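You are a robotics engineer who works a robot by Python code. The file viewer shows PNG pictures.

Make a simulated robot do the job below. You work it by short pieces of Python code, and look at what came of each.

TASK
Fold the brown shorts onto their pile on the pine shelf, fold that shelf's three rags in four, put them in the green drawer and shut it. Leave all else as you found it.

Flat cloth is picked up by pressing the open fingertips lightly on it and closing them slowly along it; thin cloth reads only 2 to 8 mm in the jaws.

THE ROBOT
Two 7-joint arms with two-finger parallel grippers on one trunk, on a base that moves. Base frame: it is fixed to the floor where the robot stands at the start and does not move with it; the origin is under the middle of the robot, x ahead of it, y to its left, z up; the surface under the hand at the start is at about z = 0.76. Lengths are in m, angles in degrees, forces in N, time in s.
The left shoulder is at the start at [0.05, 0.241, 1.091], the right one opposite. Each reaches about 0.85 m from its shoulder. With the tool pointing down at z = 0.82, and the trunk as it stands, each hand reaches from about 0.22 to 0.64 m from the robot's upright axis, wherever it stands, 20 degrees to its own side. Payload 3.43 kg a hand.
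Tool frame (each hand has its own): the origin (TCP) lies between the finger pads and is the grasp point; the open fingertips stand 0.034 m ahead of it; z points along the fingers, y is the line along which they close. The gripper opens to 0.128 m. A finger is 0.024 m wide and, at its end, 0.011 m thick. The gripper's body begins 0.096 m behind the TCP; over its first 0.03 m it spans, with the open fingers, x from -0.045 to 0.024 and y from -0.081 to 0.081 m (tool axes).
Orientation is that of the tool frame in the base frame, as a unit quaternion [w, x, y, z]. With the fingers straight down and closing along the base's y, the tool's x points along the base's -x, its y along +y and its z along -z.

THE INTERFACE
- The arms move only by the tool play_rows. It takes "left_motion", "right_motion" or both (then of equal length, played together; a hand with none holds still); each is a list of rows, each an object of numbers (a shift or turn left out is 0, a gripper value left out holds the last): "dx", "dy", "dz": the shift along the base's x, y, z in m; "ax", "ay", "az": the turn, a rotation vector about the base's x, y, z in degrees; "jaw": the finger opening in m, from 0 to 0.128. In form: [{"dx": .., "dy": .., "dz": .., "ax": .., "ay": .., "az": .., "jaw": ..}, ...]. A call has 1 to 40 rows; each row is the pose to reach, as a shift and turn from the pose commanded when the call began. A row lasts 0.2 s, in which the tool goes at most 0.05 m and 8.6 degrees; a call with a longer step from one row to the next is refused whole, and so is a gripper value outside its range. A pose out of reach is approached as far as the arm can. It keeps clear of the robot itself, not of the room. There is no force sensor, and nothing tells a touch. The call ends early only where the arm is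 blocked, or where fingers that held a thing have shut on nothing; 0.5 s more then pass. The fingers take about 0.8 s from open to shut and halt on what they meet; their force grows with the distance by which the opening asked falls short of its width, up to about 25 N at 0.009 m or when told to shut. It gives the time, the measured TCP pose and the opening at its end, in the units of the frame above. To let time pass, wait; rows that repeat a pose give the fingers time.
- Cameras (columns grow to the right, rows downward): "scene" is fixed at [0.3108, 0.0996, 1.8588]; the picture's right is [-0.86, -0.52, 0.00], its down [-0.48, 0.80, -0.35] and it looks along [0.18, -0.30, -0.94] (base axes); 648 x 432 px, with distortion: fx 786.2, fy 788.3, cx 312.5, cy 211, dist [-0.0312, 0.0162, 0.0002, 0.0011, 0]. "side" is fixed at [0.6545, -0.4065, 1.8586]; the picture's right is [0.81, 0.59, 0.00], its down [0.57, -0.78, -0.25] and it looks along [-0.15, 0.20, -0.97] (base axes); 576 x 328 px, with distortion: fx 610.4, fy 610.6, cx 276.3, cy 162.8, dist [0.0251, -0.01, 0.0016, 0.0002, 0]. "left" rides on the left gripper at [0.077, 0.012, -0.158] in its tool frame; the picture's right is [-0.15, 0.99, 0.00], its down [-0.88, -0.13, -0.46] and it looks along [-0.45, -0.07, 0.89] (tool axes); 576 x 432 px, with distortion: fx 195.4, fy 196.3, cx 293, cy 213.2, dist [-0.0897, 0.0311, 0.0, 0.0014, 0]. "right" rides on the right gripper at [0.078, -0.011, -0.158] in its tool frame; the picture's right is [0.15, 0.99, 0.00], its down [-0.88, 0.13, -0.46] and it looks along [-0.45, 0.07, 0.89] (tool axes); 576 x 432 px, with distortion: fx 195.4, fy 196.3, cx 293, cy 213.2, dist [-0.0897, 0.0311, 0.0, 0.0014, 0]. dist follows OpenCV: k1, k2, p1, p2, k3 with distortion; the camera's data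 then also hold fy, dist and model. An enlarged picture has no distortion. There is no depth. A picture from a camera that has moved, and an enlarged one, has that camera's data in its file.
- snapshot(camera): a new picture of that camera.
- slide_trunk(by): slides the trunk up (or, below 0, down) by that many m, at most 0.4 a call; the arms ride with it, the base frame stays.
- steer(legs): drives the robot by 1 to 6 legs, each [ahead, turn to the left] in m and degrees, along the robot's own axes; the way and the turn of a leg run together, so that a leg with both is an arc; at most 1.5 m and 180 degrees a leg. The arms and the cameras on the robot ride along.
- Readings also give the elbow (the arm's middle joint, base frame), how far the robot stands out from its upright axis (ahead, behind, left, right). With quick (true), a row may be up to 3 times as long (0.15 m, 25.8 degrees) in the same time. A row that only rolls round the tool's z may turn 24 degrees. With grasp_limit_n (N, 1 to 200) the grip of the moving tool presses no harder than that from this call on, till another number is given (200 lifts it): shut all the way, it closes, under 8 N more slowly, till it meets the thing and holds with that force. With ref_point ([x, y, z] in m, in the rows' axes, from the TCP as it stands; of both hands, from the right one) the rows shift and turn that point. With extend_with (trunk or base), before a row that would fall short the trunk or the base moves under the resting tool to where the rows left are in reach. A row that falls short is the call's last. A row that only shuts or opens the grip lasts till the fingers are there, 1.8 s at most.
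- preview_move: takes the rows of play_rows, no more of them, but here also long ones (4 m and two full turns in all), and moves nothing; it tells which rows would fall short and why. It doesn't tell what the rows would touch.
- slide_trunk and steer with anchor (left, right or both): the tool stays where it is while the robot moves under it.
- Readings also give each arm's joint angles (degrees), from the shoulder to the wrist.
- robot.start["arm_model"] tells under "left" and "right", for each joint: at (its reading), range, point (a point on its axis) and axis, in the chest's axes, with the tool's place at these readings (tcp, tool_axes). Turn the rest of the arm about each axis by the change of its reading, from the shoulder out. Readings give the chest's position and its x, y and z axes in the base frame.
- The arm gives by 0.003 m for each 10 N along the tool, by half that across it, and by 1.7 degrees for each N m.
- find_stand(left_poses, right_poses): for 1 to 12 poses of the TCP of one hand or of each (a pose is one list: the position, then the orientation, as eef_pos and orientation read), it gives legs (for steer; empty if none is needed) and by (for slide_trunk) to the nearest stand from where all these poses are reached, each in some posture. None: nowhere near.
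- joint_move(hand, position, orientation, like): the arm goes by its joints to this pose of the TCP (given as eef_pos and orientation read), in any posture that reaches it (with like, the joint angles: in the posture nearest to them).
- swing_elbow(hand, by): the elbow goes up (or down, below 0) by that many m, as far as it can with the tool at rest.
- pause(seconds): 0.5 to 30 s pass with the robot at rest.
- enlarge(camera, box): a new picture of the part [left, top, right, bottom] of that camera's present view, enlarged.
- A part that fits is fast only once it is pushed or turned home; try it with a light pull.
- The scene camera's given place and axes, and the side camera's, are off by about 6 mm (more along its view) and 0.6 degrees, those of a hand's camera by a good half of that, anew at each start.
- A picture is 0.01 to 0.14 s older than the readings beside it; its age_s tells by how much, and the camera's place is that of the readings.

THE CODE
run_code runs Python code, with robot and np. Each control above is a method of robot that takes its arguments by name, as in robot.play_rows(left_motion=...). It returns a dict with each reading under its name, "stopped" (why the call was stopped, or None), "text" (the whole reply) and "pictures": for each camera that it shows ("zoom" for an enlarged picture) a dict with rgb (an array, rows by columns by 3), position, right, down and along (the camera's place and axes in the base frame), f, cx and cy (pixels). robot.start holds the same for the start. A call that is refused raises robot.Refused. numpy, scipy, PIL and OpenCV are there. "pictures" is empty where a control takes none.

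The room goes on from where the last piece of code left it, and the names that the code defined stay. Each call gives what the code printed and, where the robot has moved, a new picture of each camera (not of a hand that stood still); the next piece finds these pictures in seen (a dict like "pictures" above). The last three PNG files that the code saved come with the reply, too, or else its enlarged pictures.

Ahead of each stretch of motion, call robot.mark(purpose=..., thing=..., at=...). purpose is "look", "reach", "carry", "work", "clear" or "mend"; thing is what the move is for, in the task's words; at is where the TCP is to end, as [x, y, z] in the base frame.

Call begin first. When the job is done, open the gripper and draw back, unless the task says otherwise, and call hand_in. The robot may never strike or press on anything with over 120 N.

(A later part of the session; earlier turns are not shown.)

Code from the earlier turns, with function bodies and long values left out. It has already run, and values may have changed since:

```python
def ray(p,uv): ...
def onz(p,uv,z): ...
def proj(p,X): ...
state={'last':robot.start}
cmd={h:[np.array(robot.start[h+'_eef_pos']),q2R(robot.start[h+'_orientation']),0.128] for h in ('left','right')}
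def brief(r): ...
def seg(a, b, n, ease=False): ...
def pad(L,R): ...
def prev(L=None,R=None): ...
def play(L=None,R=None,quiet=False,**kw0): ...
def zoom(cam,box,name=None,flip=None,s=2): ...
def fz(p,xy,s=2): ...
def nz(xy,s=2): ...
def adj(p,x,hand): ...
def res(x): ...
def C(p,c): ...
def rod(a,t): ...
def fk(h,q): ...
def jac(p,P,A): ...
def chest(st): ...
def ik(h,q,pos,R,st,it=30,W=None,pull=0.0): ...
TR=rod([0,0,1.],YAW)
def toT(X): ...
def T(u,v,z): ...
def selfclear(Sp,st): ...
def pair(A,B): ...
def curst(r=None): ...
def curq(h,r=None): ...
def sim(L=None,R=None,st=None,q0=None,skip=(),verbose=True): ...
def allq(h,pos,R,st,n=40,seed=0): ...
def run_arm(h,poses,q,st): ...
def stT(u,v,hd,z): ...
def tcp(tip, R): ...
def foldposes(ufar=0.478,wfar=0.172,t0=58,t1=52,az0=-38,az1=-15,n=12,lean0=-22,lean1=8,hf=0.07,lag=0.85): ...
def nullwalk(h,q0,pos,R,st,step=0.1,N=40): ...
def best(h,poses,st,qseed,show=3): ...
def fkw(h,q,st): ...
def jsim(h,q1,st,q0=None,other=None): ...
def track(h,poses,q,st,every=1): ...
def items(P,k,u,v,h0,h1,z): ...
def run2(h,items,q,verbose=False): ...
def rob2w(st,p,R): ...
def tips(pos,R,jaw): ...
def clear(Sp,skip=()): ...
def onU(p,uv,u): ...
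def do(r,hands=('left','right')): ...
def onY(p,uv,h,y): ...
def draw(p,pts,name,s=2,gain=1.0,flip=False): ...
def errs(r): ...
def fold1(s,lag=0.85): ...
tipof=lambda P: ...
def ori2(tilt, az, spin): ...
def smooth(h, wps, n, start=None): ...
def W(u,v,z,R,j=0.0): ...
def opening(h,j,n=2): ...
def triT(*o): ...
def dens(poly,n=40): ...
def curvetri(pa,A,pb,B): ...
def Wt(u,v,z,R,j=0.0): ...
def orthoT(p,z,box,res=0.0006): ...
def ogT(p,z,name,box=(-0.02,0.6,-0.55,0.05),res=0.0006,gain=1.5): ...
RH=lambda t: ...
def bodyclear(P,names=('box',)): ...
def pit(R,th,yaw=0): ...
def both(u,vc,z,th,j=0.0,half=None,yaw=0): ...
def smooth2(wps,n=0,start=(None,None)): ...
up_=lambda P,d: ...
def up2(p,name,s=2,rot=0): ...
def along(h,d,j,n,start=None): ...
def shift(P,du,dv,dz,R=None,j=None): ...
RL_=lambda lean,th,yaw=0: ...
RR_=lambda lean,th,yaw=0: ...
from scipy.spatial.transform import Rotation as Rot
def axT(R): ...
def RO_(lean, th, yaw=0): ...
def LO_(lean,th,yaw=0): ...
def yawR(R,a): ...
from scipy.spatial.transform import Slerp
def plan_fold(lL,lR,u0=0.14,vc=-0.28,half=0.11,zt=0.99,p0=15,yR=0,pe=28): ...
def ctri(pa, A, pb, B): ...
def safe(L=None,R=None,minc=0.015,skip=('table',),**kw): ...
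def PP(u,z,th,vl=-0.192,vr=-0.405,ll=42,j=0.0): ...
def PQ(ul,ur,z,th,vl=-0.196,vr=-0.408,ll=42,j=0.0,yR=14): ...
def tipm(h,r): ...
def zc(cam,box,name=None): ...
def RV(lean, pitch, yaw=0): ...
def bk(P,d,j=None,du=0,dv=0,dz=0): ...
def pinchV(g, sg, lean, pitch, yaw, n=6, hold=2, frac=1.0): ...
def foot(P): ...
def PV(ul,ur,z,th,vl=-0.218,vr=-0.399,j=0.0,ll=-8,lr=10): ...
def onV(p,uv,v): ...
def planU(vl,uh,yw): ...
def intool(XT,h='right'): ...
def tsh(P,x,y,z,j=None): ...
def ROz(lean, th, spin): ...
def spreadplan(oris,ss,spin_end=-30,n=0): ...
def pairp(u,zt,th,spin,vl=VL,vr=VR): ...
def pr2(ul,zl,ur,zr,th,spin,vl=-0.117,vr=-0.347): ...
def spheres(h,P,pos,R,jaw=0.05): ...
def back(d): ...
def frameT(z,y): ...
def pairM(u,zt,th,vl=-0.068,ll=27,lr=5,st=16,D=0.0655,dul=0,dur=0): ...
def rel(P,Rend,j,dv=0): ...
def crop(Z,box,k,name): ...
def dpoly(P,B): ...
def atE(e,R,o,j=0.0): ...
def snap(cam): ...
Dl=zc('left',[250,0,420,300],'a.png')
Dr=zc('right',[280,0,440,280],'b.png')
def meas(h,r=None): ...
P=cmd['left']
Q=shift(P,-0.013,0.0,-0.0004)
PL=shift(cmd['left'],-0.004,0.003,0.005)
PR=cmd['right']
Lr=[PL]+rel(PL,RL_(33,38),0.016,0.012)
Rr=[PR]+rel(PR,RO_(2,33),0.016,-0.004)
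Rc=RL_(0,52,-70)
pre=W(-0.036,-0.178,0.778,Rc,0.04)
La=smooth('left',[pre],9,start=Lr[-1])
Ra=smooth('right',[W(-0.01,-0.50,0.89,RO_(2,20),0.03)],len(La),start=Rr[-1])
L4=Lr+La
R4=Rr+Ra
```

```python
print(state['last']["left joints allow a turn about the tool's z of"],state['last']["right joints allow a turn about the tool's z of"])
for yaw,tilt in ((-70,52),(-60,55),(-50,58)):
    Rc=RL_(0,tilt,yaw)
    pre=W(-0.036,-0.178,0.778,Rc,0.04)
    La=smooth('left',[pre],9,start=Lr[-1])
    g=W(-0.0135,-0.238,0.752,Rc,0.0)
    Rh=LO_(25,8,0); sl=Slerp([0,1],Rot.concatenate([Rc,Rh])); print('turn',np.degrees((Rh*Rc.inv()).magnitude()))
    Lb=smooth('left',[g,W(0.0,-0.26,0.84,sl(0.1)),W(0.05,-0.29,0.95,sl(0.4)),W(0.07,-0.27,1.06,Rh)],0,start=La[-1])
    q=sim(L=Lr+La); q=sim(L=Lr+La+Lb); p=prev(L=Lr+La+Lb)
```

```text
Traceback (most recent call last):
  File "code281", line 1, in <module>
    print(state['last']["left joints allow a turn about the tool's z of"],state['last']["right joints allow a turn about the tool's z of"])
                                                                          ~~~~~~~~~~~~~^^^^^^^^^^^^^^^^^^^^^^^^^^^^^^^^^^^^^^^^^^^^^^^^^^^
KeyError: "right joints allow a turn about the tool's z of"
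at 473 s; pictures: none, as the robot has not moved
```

```python
print(state['last']["left joints allow a turn about the tool's z of"])
for yaw,tilt in ((-70,52),(-60,55),(-50,58)):
    Rc=RL_(0,tilt,yaw)
    pre=W(-0.036,-0.178,0.778,Rc,0.04)
    La=smooth('left',[pre],9,start=Lr[-1])
    g=W(-0.0135,-0.238,0.752,Rc,0.0)
    Rh=LO_(25,8,0); sl=Slerp([0,1],Rot.concatenate([Rc,Rh])); print('turn',np.degrees((Rh*Rc.inv()).magnitude()))
    Lb=smooth('left',[g,W(0.0,-0.26,0.84,sl(0.1)),W(0.05,-0.29,0.95,sl(0.4)),W(0.07,-0.27,1.06,Rh)],0,start=La[-1])
    q=sim(L=Lr+La); q=sim(L=Lr+La+Lb); p=prev(L=Lr+La+Lb)
```

```text
[190.0, -160.0]
turn 113.0773686309791
{'l.lim': (2.724, 4), 'l.white': (0.028, 13)} n 14
  q {'left': array([  61.,   45., -106.,   98., -101.,    7., -110.]), 'right': array([  61.,   53.,  -95.,  107., -148.,   53.,  162.])}
{'l.err': (-0.219, 34), 'l.lim': (2.5, 26), 'l.table': (0.042, 15), 'l.white': (0.025, 14)} n 35
  q {'left': array([  99.,   19.,  -89.,  111.,  -88.,   64., -169.]), 'right': array([  61.,   53.,  -95.,  107., -148.,   53.,  162.])}
left hand would fall short: row 28, 29, 30, 31, 32, 33, 34, 35 (row 28: joint 7 at its end (1 is at the shoulder); short by 0.005 m and 2.0 degrees; another posture of the arm reaches the last pose; with extend_with the robot looks for a place from which the rows are in reach)
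turn 121.19299655290531
{'l.lim': (2.724, 4), 'l.white': (0.031, 13)} n 14
  q {'left': array([  38.,   47.,  -82.,  103., -145.,   15.,  -75.]), 'right': array([  61.,   53.,  -95.,  107., -148.,   53.,  162.])}
{'l.step': (-28.648, 28), 'l.err': (-0.206, 35), 'l.lim': (2.714, 35), 'l.white': (0.031, 13)} n 36
  q {'left': array([  80.,   14.,  -68.,  115., -106.,   89., -169.]), 'right': array([  61.,   53.,  -95.,  107., -148.,   53.,  162.])}
left hand would fall short: row 30, 31, 32, 33, 34, 35, 36 (row 30: joint 7 at its end (1 is at the shoulder); short by 0.011 m and 6.0 degrees; another posture of the arm reaches the last pose; with extend_with the robot looks for a place from which the rows are in reach)
turn 129.1997511075975
{'l.lim': (1.828, 9), 'l.white': (0.032, 13)} n 14
  q {'left': array([  15.,   41.,  -58.,  106., -162.,   23.,  -71.]), 'right': array([  61.,   53.,  -95.,  107., -148.,   53.,  162.])}
{'l.err': (-0.217, 37), 'l.lim': (1.828, 9), 'l.white': (0.032, 13)} n 38
  q {'left': array([  82.,   16.,  -76.,  116., -108.,   81., -166.]), 'right': array([  61.,   53.,  -95.,  107., -148.,   53.,  162.])}
left hand would fall short: row 32, 33, 34, 35, 36, 37, 38 (row 32: joint 7 at its end (1 is at the shoulder); short by 0.01 m and 6.0 degrees; another posture of the arm reaches the last pose; with extend_with the robot looks for a place from which the rows are in reach)
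at 473 s; pictures: scene, side
```

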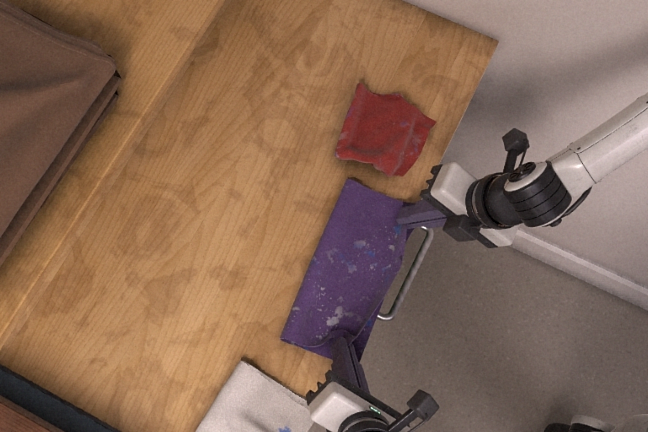

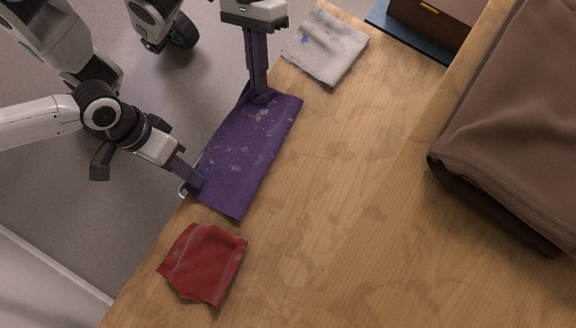

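```python
Rc=LO_(0,52,-70); print(axT(Rc))
pre=W(-0.034,-0.180,0.785,Rc,0.04)
sl0=Slerp([0,1],Rot.concatenate([Lr[-1][1],Rc])); print(np.degrees((Rc*Lr[-1][1].inv()).magnitude()),axT(sl0(0.5)))
La=smooth('left',[W(-0.04,-0.195,0.815,sl0(0.45),0.03),pre],0,start=Lr[-1])
Ra=smooth('right',[W(0.02,-0.46,0.90,RO_(4,20),0.03)],len(La),start=Rr[-1])
g=W(-0.0135,-0.238,0.752,Rc,0.0)
Rh=RL_(25,8,0); sl=Slerp([0,1],Rot.concatenate([Rc,Rh])); print('turn',np.degrees((Rh*Rc.inv()).magnitude()))
Lb=smooth('left',[g,W(0.0,-0.26,0.84,sl(0.1)),W(0.05,-0.29,0.95,sl(0.4)),W(0.07,-0.27,1.06,Rh)],0,start=La[-1])
L4=Lr+La; R4=Rr+Ra
q=sim(L=L4,R=R4); q=sim(L=L4+Lb,R=R4+[R4[-1]]*len(Lb)); p=prev(L=L4+Lb); p=prev(L=L4,R=R4)
```

```text
[[ 0.94  0.34 -0.  ]
 [ 0.21 -0.58  0.79]
 [ 0.27 -0.74 -0.62]]
130.6802134892744 [[ 0.62 -0.43  0.66]
 [-0.7  -0.67  0.22]
 [ 0.35 -0.6  -0.72]]
turn 113.0773686309791
{'l.lim': (2.724, 4), 'l.white': (0.023, 22), 'r.lim': (6.173, 4), 'r.wallR': (0.03, 7), 'r.red': (0.031, 1)} n 26
  q {'left': array([   4.,   14.,  -16.,   99., -124.,   66.,   34.]), 'right': array([  78.,   57.,  -88.,  108., -112.,   68.,  141.])}
{'l.lim': (2.724, 4), 'l.table': (0.042, 27), 'l.white': (0.023, 22), 'l.self': (0.046, 28), 'r.lim': (6.173, 4), 'r.wallR': (0.03, 7), 'r.red': (0.031, 1)} n 47
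  q {'left': array([  73.,    3.,  -43.,   71., -118.,   99.,  -36.]), 'right': array([  78.,   57.,  -88.,  108., -112.,   68.,  141.])}
every row is in reach
every row is in reach
at 473 s; pictures: scene, side
```

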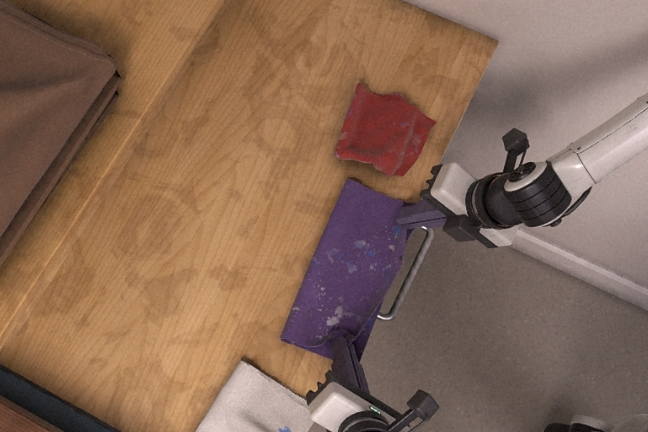

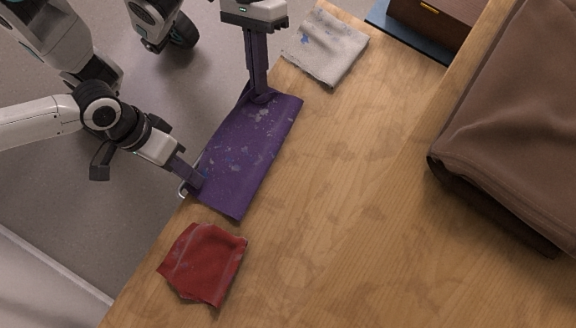

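```python
Lr=[PL]+rel(PL,RL_(35,33),0.016,0.012)
sl0=Slerp([0,1],Rot.concatenate([Lr[-1][1],Rc]))
La=smooth('left',[W(-0.04,-0.195,0.815,sl0(0.45),0.03),pre],0,start=Lr[-1])
Ra=smooth('right',[W(0.025,-0.45,0.90,RO_(2,20),0.03)],8,start=Rr[-1]); Ra+= [Ra[-1]]*(len(La)-len(Ra))
q=safe(L=Lr+La,R=Rr+Ra); p=prev(L=Lr+La,R=Rr+Ra); assert 'every row is in reach' in p['text']
robot.mark(purpose='clear',thing='purple rag',at=[float(x) for x in Lr[-1][0]])
r=play(L=Lr,R=Rr); assert not state['bad']
robot.mark(purpose='reach',thing='purple rag',at=[float(x) for x in pre[0]])
r=play(L=La,R=Ra)
Zl=zc('left',[200,70,380,240],'a.png')
Zs=zc('side',[160,50,370,260],'b.png')
Zc=zc('scene',[260,150,470,400],'c.png')
```

```text
{'l.white': (0.022, 21), 'r.lim': (6.173, 4), 'r.wallR': (0.031, 4), 'r.red': (0.031, 1)} n 26
  q {'left': array([  13.,   31.,  -37.,   99., -114.,   48.,   45.]), 'right': array([  78.,   54.,  -88.,  107., -114.,   71.,  144.])}
every row is in reach
t 474.8 stopped None base [-0.1285, -0.0897, 1.7] chest [-0.1283, -0.0859, 1.2264] out [0.5, 0.28, 0.47, 0.56]
  left [0.3231, -0.0652, 0.8287] z_t [ 0.49 -0.54 -0.69] gap 0.0199 elbow [0.063, 0.325, 1.011] q [33.7, 35.4, -69.2, 108.9, -153.2, 44.5, -25.2]
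  right [0.3432, -0.3133, 0.8344] z_t [ 0.54  0.08 -0.84] gap 0.0199 elbow [0.078, -0.58, 1.13] q [56.2, 59.8, -90.2, 118.3, -152.2, 57.8, 163.5]
t 479.6 stopped None base [-0.1286, -0.0897, 1.7] chest [-0.1285, -0.0859, 1.2259] out [0.56, 0.28, 0.47, 0.54]
  left [0.3187, -0.0198, 0.8054] z_t [ 0.33 -0.72 -0.61] gap 0.0406 elbow [-0.012, 0.31, 0.965] q [12.9, 31.4, -36.6, 98.8, -113.5, 47.9, 45.5]
  right [0.3975, -0.3106, 0.9317] z_t [ 0.33  0.06 -0.94] gap 0.029 elbow [0.128, -0.557, 1.174] q [74.4, 53.3, -83.5, 106.5, -115.0, 72.8, 142.3]
at 480 s; pictures: scene, right, left, side, a.png, b.png, c.png
```

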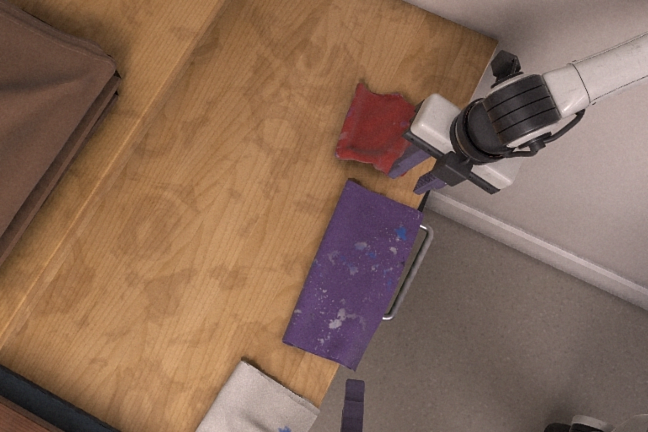

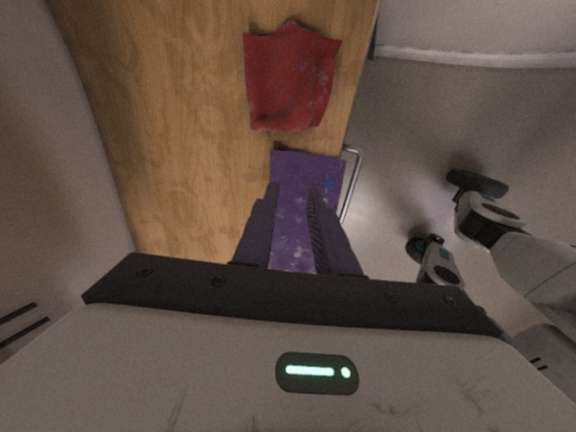

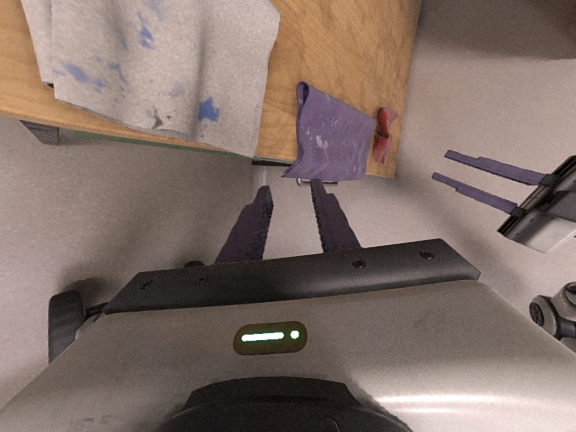

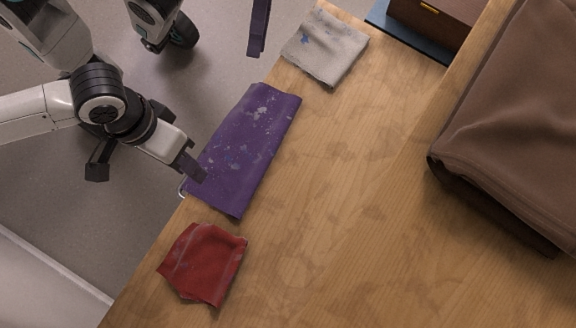

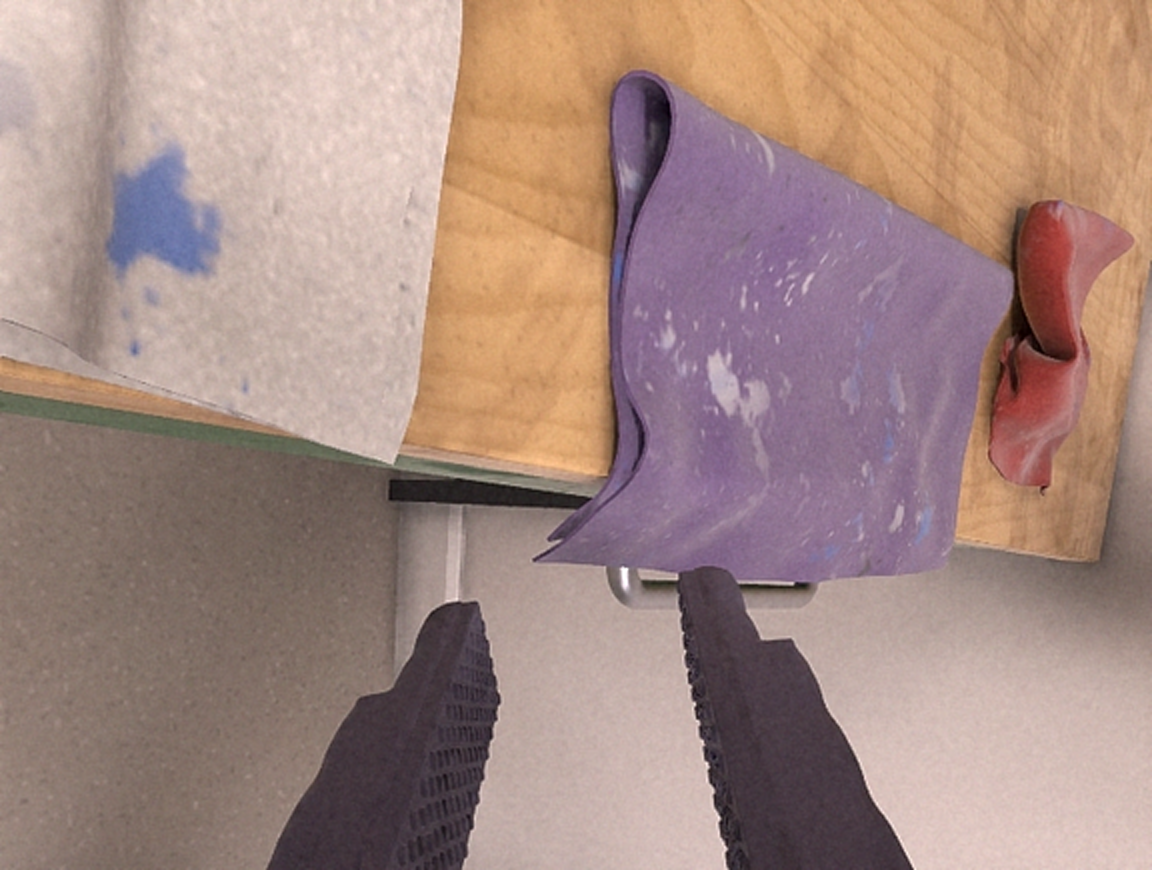

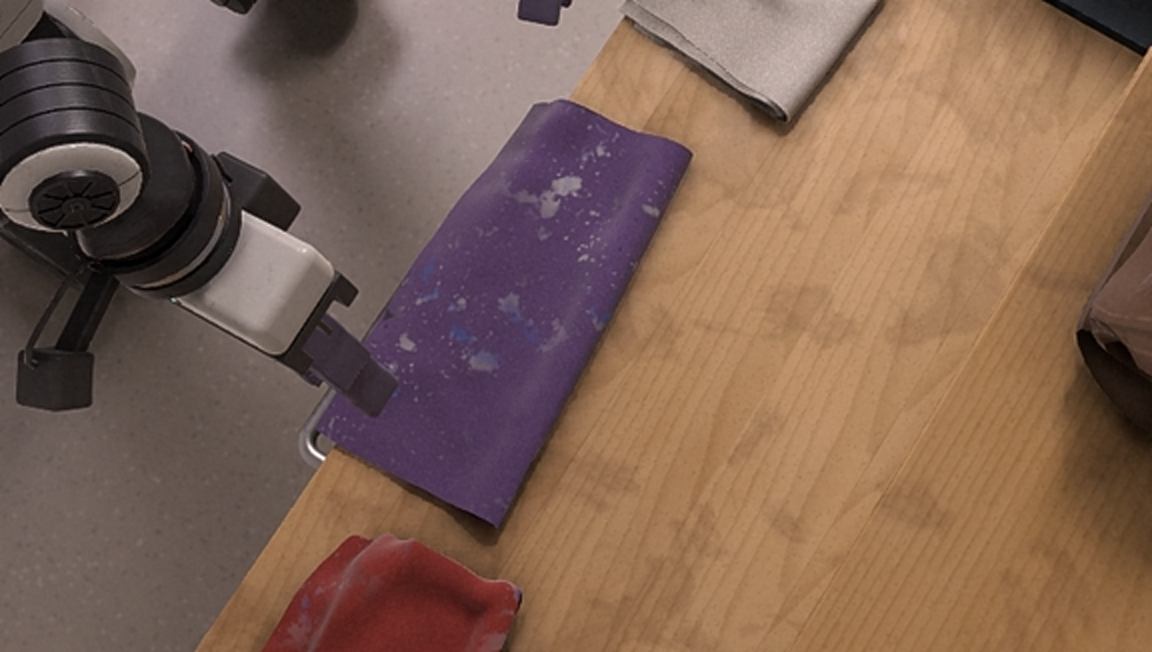

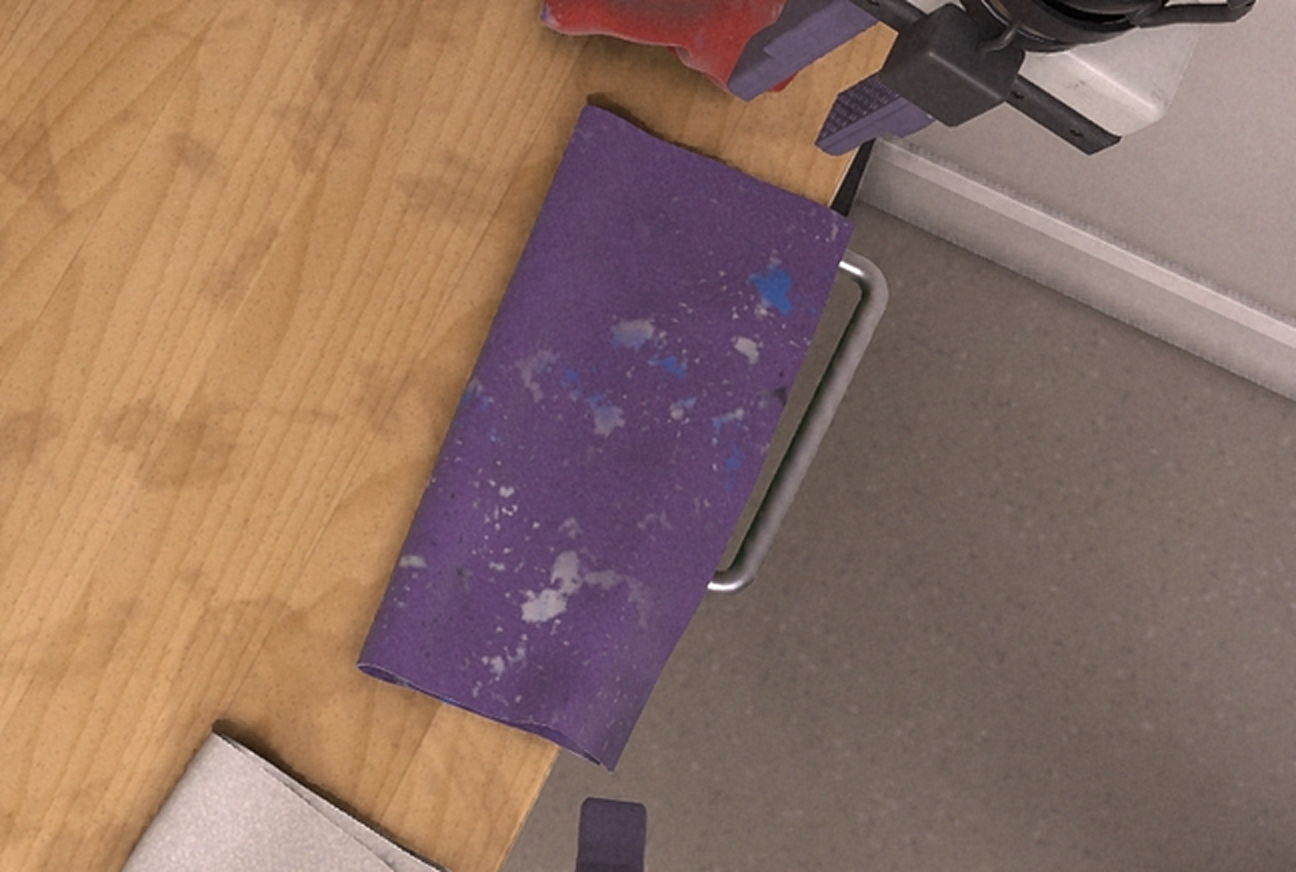

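```python
print('X1',triT((Zl,nz((534,560))),(Zc,nz((612,771)))),triT((Zl,nz((534,560))),(Zs,nz((532,105)))))
print('X2',triT((Zl,nz((549,540))),(Zc,nz((600,765)))))
print('edge',triT((Zl,nz((610,475))),(Zc,nz((557,745)))), toT(onz(Zl,nz((610,475)),0.76)).round(4),toT(onz(Zl,nz((402,443)),0.76)).round(4))
print('fold',triT((Zl,nz((640,72))),(Zc,nz((359,664)))))
print('right corner',triT((Zl,nz((945,568))),(Zc,nz((854,222)))))
print('edge pts',[triT((Zl,nz(a)),(Zc,nz(b))) for a,b in (((610,563),(655,685)),((670,568),(700,615)))])
Zred=zc('left',[355,95,415,175],'a.png')
Zred2=zc('right',[230,10,350,145],'b.png')
```

```text
X1 (array([-0.0181, -0.2194,  0.7306]), array([0.0019, 0.0019])) (array([-0.0198, -0.2177,  0.7337]), array([0.0039, 0.0039]))
X2 (array([-0.0125, -0.2184,  0.7367]), array([0.0022, 0.0022]))
edge (array([ 0.0051, -0.2139,  0.7599]), array([0.0019, 0.0019])) [ 0.007  -0.2137  0.76  ] [ 0.0061 -0.1456  0.76  ]
fold (array([ 0.0902, -0.2046,  0.768 ]), array([0.0033, 0.0033]))
right corner (array([-0.0105, -0.4678,  0.7626]), array([0.0019, 0.0019]))
edge pts [(array([-0.0182, -0.2596,  0.7269]), array([0.0023, 0.0023])), (array([-0.0206, -0.2945,  0.7264]), array([0.0041, 0.0041]))]
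at 480 s; pictures: a.png, b.png
```

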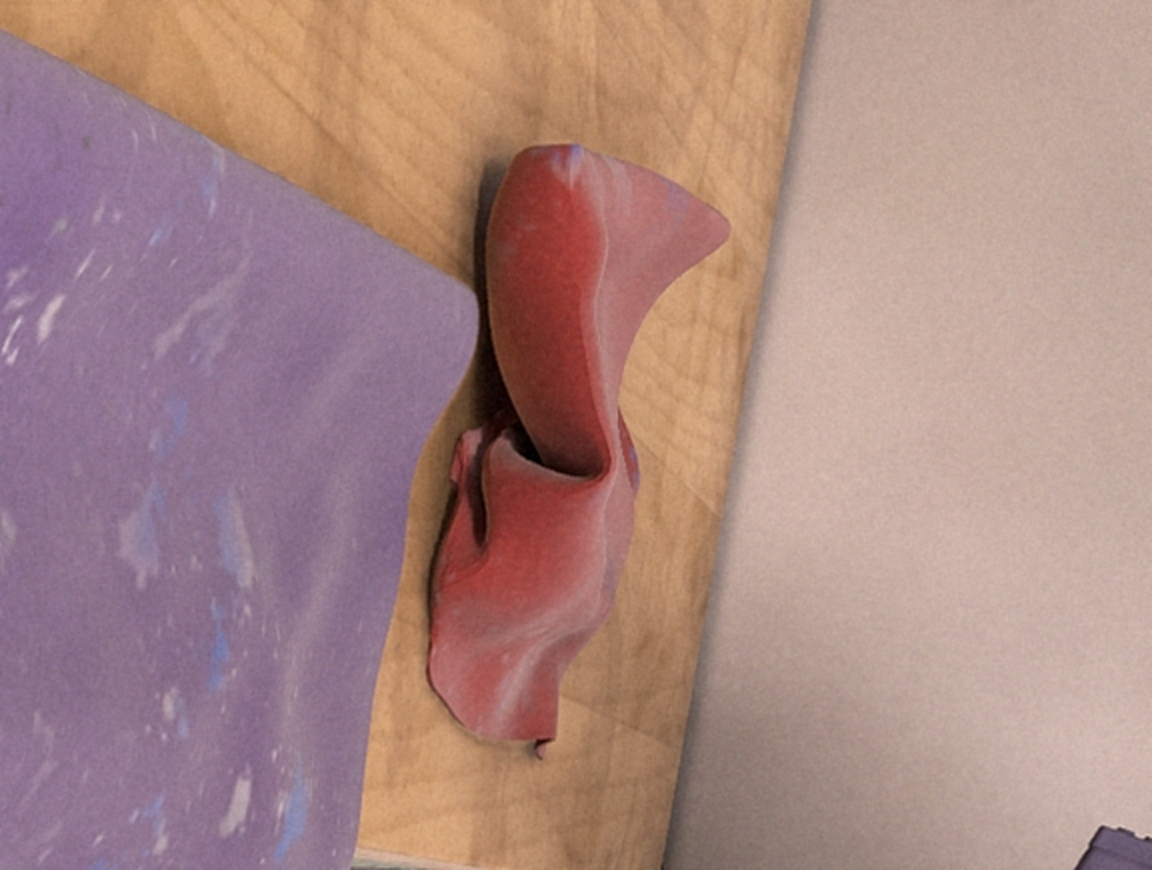

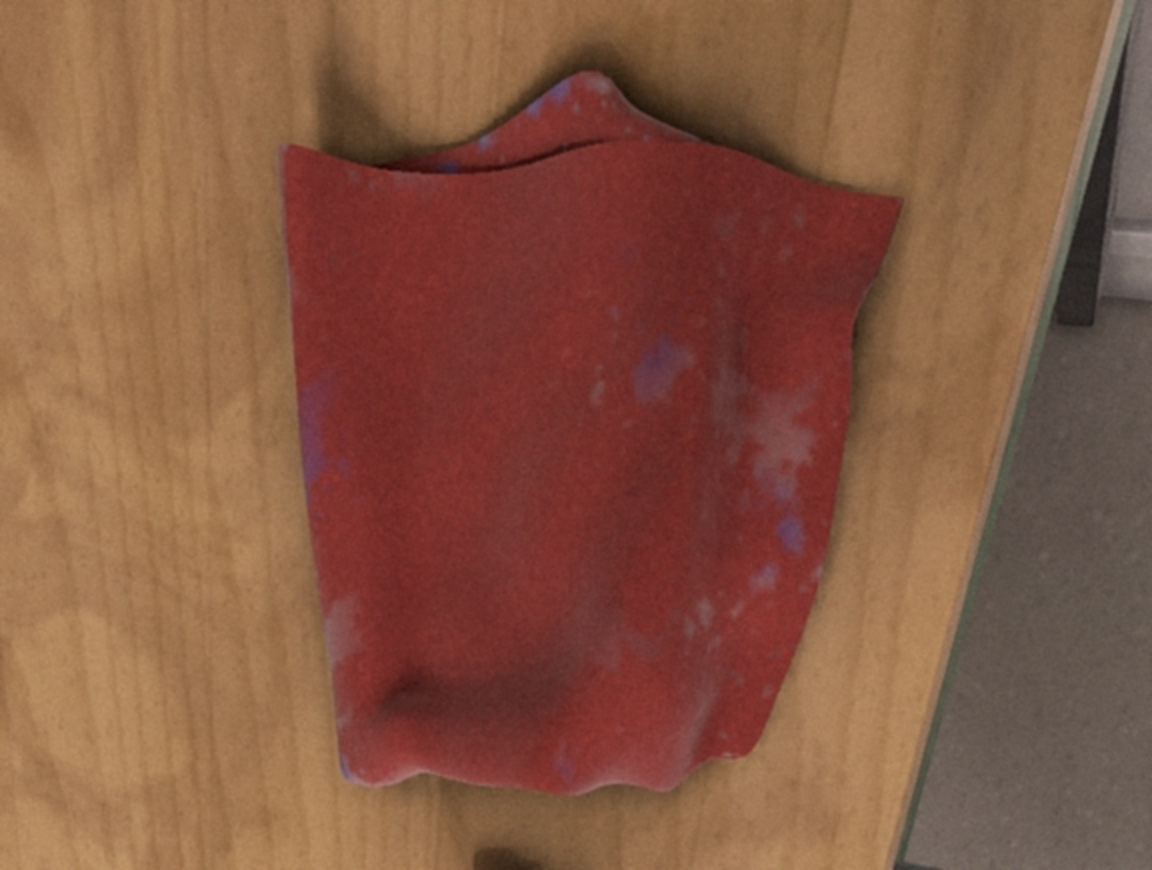

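```python
Ze=zc('left',[240,135,310,185],'a.png')
print('cam',toT(Ze['position']),toT(Dl['position']),toT(Dr['position']))
def planeUZ(Z,q):
    o,d=ray(Z,nz(q)); o=toT(o); d=TR.T@d; return o,d
def lineUZ(a,b):
    (o1,d1),(o2,d2)=a,b
    A=np.array([[d1[0],-d2[0]],[d1[2],-d2[2]]]); t=np.linalg.solve(A,[o2[0]-o1[0],o2[2]-o1[2]]); return (o1+d1*t[0]).round(4),(o2+d2*t[1]).round(4)
print('wood/green',lineUZ(planeUZ(Dl,(530,640)),planeUZ(Zl,(450,464))))
print('green bottom',lineUZ(planeUZ(Dl,(590,620)),planeUZ(Zl,(450,475))))
for z in (0.76,0.75,0.74,0.73): print(z,toT(onz(Dl,nz((530,640)),z)).round(4),toT(onz(Dr,nz((500,385)),z)).round(4))
for z in (0.68,0.66,0.64,0.62): print(z,toT(onz(Dl,nz((590,620)),z)).round(4),toT(onz(Dr,nz((560,380)),z)).round(4),toT(onz(Zl,nz((450,475)),z)).round(4))
print('handle R root',triT((Dl,nz((495,25))),(Dr,nz((503,493)))))
```

```text
cam [-0.0111 -0.0153  0.914 ] [-0.1063 -0.2182  0.9514] [-0.0694 -0.526   0.9435]
wood/green (array([ 0.0064, -0.1889,  0.7306]), array([ 0.0064, -0.1861,  0.7306]))
green bottom (array([ 0.0111, -0.187 ,  0.6393]), array([ 0.0111, -0.2713,  0.6393]))
0.76 [-0.0087 -0.1928  0.76  ] [-0.0068 -0.522   0.76  ]
0.75 [-0.0036 -0.1915  0.75  ] [-0.0034 -0.5217  0.75  ]
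0.74 [ 0.0015 -0.1902  0.74  ] [ 0.     -0.5215  0.74  ]
0.73 [ 0.0066 -0.1888  0.73  ] [ 0.0034 -0.5213  0.73  ]
0.68 [-0.0042 -0.191   0.68  ] [-0.004  -0.5259  0.68  ] [ 0.0078 -0.2334  0.68  ]
0.66 [ 0.0033 -0.189   0.66  ] [ 0.001  -0.5259  0.66  ] [ 0.0094 -0.252   0.66  ]
0.64 [ 0.0108 -0.187   0.64  ] [ 0.006  -0.5259  0.64  ] [ 0.011  -0.2706  0.64  ]
0.62 [ 0.0183 -0.185   0.62  ] [ 0.0109 -0.5259  0.62  ] [ 0.0126 -0.2893  0.62  ]
handle R root (array([ 0.0034, -0.4802,  0.6942]), array([0.0001, 0.0001]))
at 480 s; pictures: a.png
```

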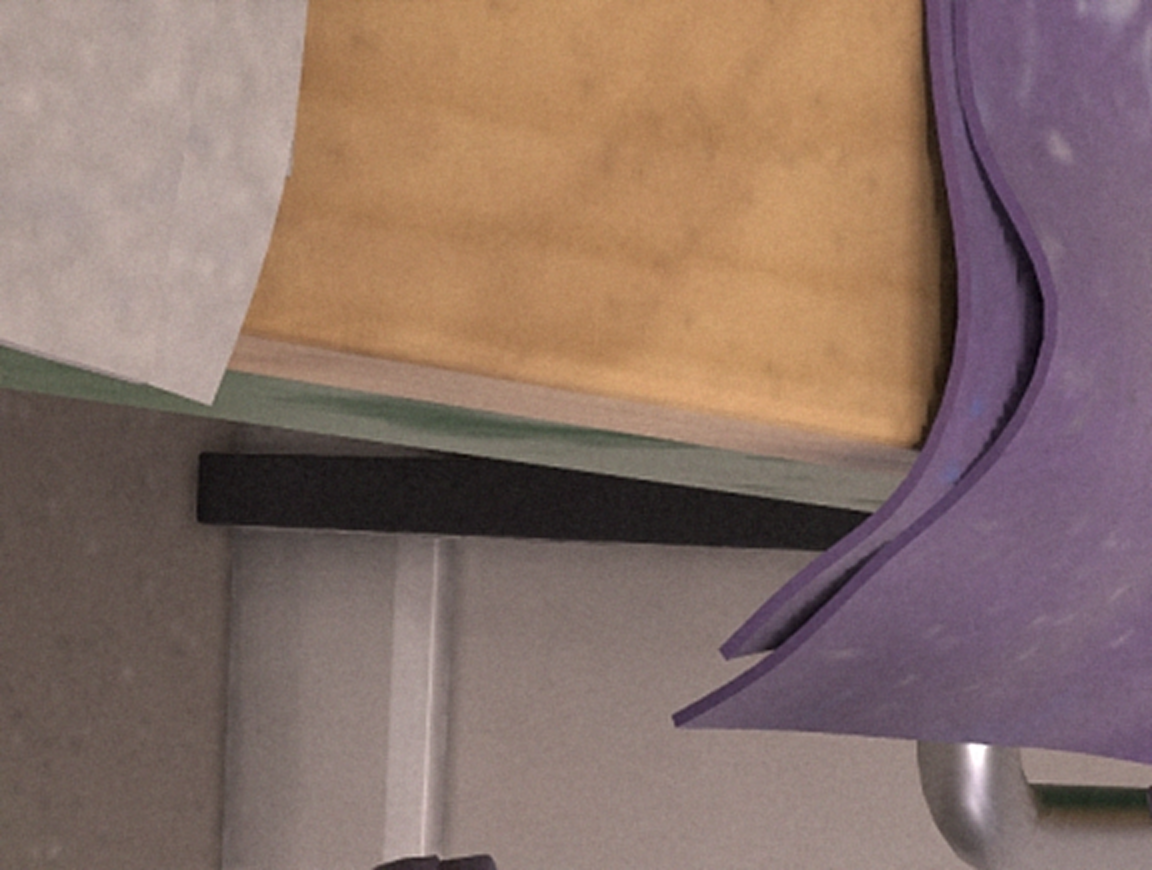

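```python
def lowp(u,v,z,R,j,sgn=1):
    # pose such that the pad tip of the lower finger is at (u,v,z)
    y=R.apply([0,1,0]); y=y*np.sign(y[2]); tip=T(u,v,z)+y*j/2
    return (tip-R.apply([0,0,0.034]),R,j)
S=[lowp(-0.026,-0.185,0.728,Rc,0.085),lowp(-0.018,-0.212,0.709,Rc,0.097),lowp(-0.0145,-0.241,0.706,Rc,0.097)]
La=smooth('left',S,8)
for P in La:
    y=P[1].apply([0,1,0]); print(toT(tipof(P)-y*P[2]/2).round(3),toT(tipof(P)+y*P[2]/2).round(3),round(P[2],3))
q=safe(L=La,minc=0.008); p=prev(L=La); assert 'every row is in reach' in p['text']
robot.mark(purpose='reach',thing='purple rag',at=[float(x) for x in La[-1][0]])
r=play(L=La); print(meas('left'))
Zl=zc('left',[190,110,400,250],'a.png')
Zc=zc('scene',[300,290,420,410],'c.png')
```

```text
[-0.034 -0.173  0.755] [-0.022 -0.204  0.798] 0.054
[-0.03  -0.178  0.742] [-0.015 -0.218  0.796] 0.069
[-0.026 -0.184  0.73 ] [-0.009 -0.232  0.795] 0.083
[-0.023 -0.193  0.721] [-0.004 -0.245  0.791] 0.089
[-0.02  -0.204  0.713] [-0.    -0.258  0.787] 0.093
[-0.018 -0.215  0.709] [ 0.003 -0.271  0.785] 0.097
[-0.016 -0.228  0.707] [ 0.005 -0.284  0.783] 0.097
[-0.014 -0.241  0.706] [ 0.006 -0.297  0.782] 0.097
{'l.table': (0.026, 7), 'l.white': (0.021, 0)} n 8
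  q {'left': array([  20.,   16.,  -43.,   81., -120.,   44.,   44.]), 'right': array([  74.,   53.,  -84.,  106., -115.,   73.,  142.])}
every row is in reach
t 481.6 stopped None base [-0.1286, -0.0897, 1.7] chest [-0.1284, -0.0861, 1.2259] out [0.56, 0.28, 0.38, 0.54]
  left [0.355, -0.1069, 0.7648] z_t [ 0.32 -0.72 -0.62] gap 0.0976 elbow [0.032, 0.23, 0.948] q [20.4, 15.7, -43.0, 80.8, -120.5, 44.1, 44.1]
  right [0.3975, -0.3107, 0.9316] z_t [ 0.33  0.06 -0.94] gap 0.029 elbow [0.128, -0.557, 1.174] q [74.4, 53.3, -83.5, 106.5, -115.0, 72.8, 142.3]
[ 0.0001 -0.0007 -0.0004]
at 482 s; pictures: scene, left, side, a.png, c.png
```

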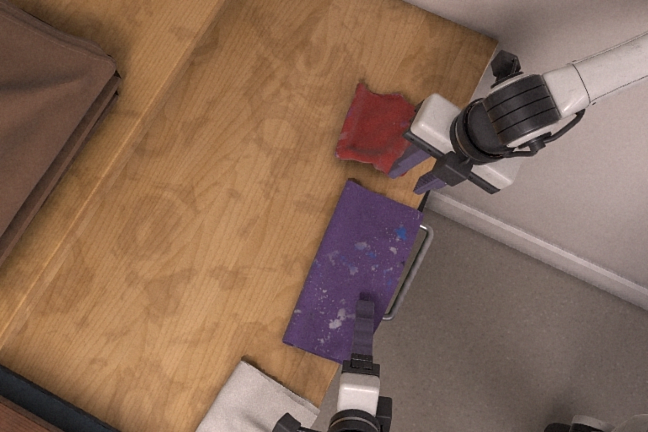

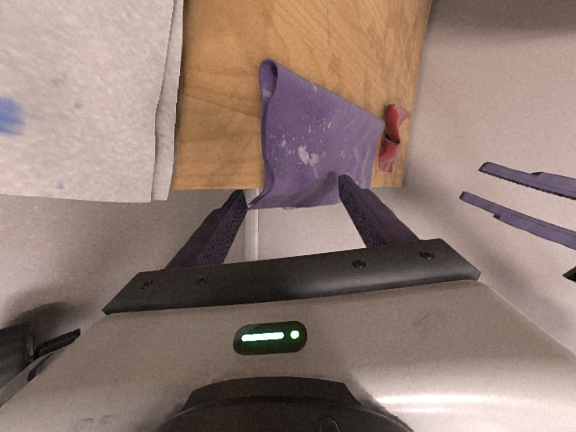

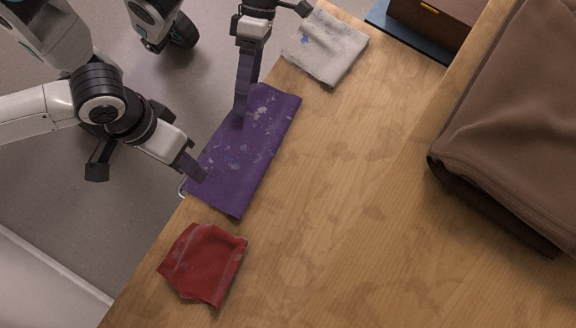

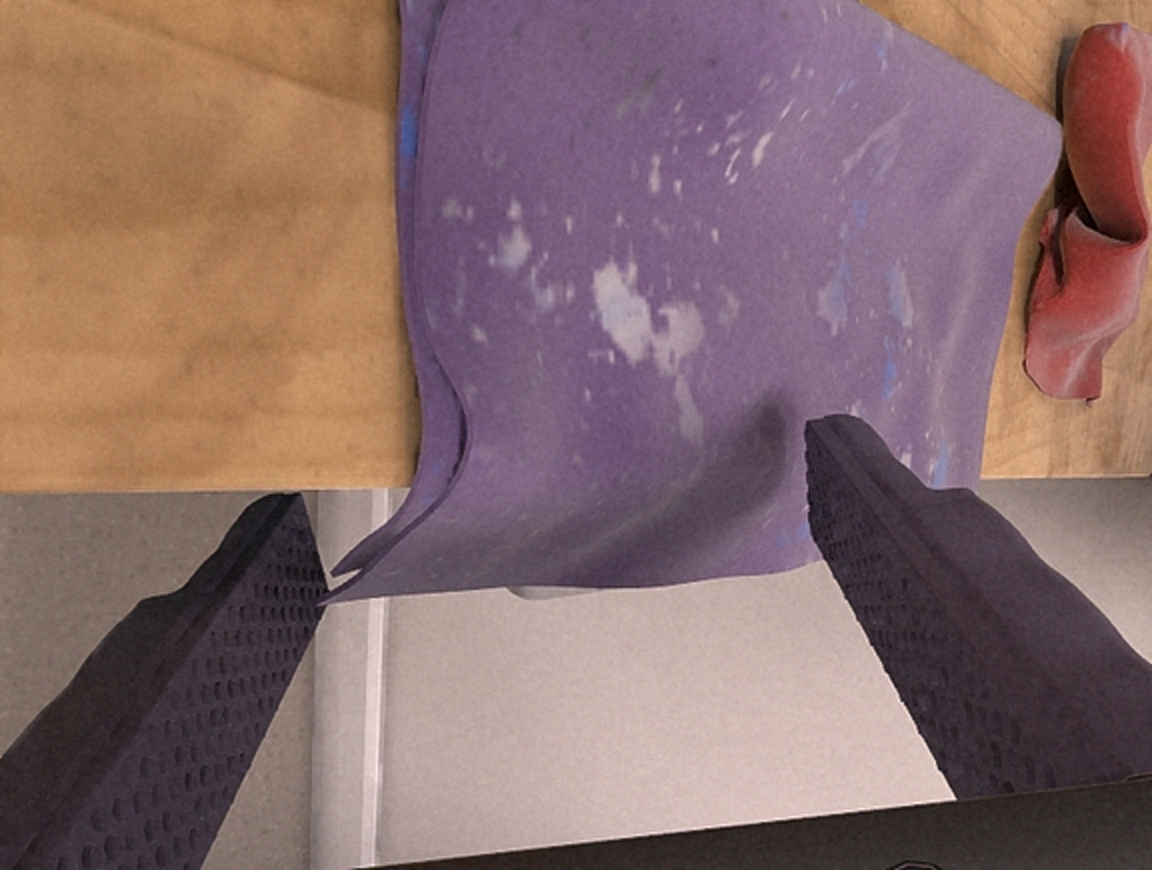

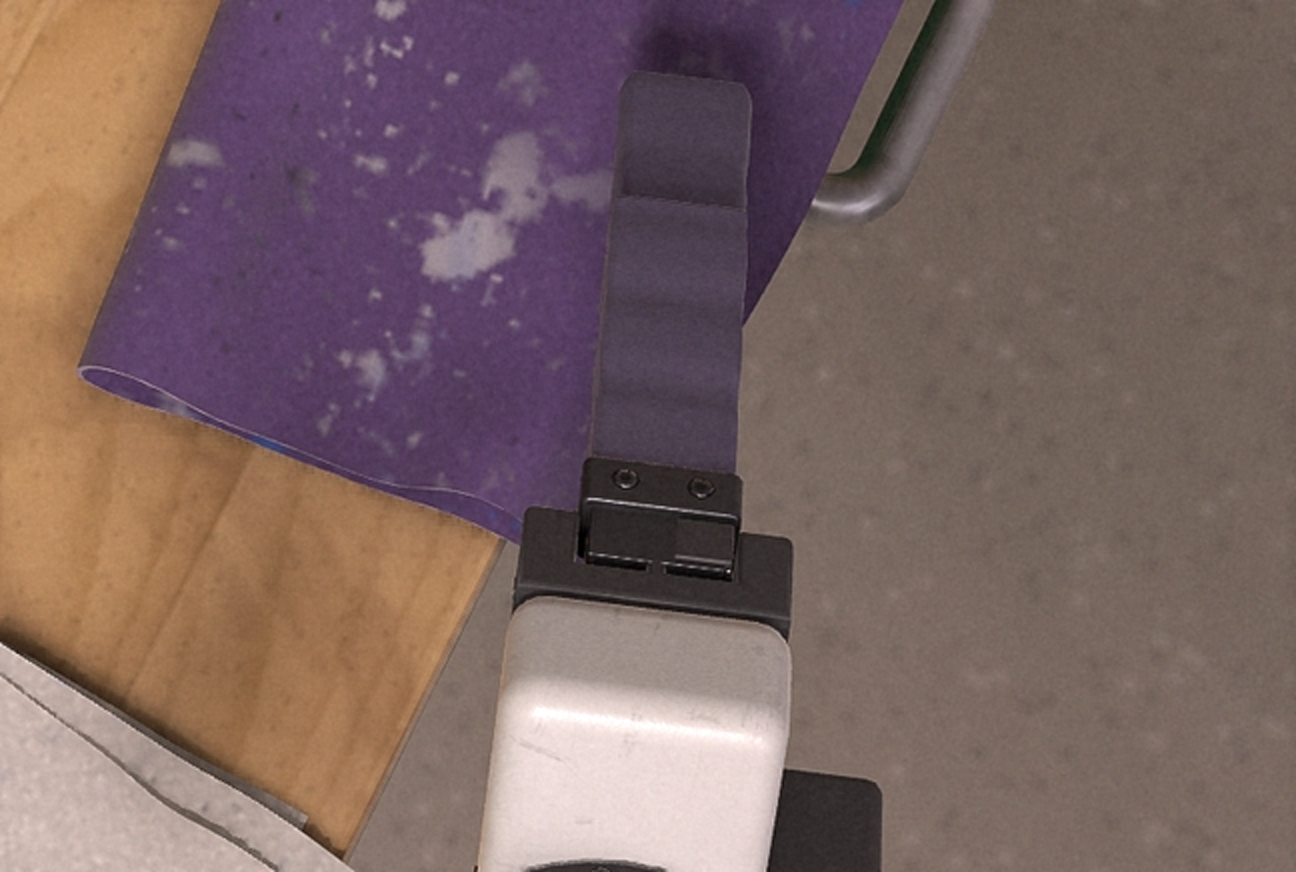

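```python
P=cmd['left']; M=P[1].as_matrix()
for s in (-1,1):
    X=tipof(P)+M@np.array([0.012,s*0.0488,0]); print(toT(X).round(4),(proj(Zl,X)[0]*2).round())
print('cam',toT(Zl['position']).round(4))
for q in ((20,491),(300,490),(405,487),(1000,478),(1140,476)): print(toT(onz(Zl,nz(q),0.76)).round(4))
for q in ((503,543),(350,855)): print('scene',toT(onz(Zc,nz(q),0.76)).round(4))
for q in ((497,541),(343,855)): print('scene',toT(onz(Zc,nz(q),0.76)).round(4))
for s in (-1,1):
    X=tipof(P)+M@np.array([s*0.012,0.0488+0.006,0]); print('upper tip in scene',(proj(Zc,X)[0]*2).round())
```

```text
[-0.0033 -0.2367  0.7058] [316. 506.]
[ 0.0173 -0.2932  0.7827] [800. 437.]
cam [ 0.0193 -0.1056  0.8744]
[ 0.0067 -0.1554  0.76  ]
[ 0.0062 -0.1918  0.76  ]
[ 0.0064 -0.2108  0.76  ]
[ 0.006 -0.508  0.76 ]
[ 0.0056 -0.7789  0.76  ]
scene [ 0.0011 -0.2133  0.76  ]
scene [ 0.0012 -0.1483  0.76  ]
scene [ 0.0023 -0.2131  0.76  ]
scene [ 0.0024 -0.1477  0.76  ]
upper tip in scene [742. 100.]
upper tip in scene [617.  85.]
at 482 s; pictures: none, as the robot has not moved
```

```python
S=[lowp(-0.014,-0.241,0.712,Rc,0.088),lowp(-0.017,-0.241,0.719,Rc,0.078),lowp(-0.020,-0.241,0.727,Rc,0.067),lowp(-0.021,-0.241,0.736,Rc,0.056),lowp(-0.019,-0.241,0.745,Rc,0.045),lowp(-0.015,-0.241,0.752,Rc,0.035),lowp(-0.012,-0.241,0.757,Rc,0.025),lowp(-0.011,-0.241,0.760,Rc,0.014),lowp(-0.0105,-0.241,0.763,Rc,0.0)]
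S.append(S[-1])
q=safe(L=S,minc=0.008)
robot.mark(purpose='reach',thing='purple rag',at=[float(x) for x in S[-1][0]])
r=play(L=S); print(meas('left'))
Zl=zc('left',[230,110,370,230],'a.png')
Zc=zc('scene',[300,290,420,410],'c.png')
```

```text
{'l.table': (0.025, 0), 'l.white': (0.021, 0)} n 10
  q {'left': array([  19.,   21.,  -41.,   88., -119.,   46.,   46.]), 'right': array([  74.,   53.,  -84.,  106., -115.,   73.,  142.])}
t 483.8 stopped None base [-0.1286, -0.0897, 1.7] chest [-0.1285, -0.0859, 1.2259] out [0.56, 0.28, 0.41, 0.54]
  left [0.3466, -0.0793, 0.7844] z_t [ 0.33 -0.72 -0.62] gap 0.0028 elbow [0.021, 0.257, 0.951] q [18.6, 20.7, -41.2, 88.0, -119.6, 46.5, 46.2]
  right [0.3975, -0.3107, 0.9317] z_t [ 0.33  0.06 -0.94] gap 0.029 elbow [0.128, -0.557, 1.174] q [74.4, 53.3, -83.5, 106.5, -115.0, 72.8, 142.3]
[ 0.     -0.0006  0.0005]
at 484 s; pictures: scene, left, side, a.png, c.png
```

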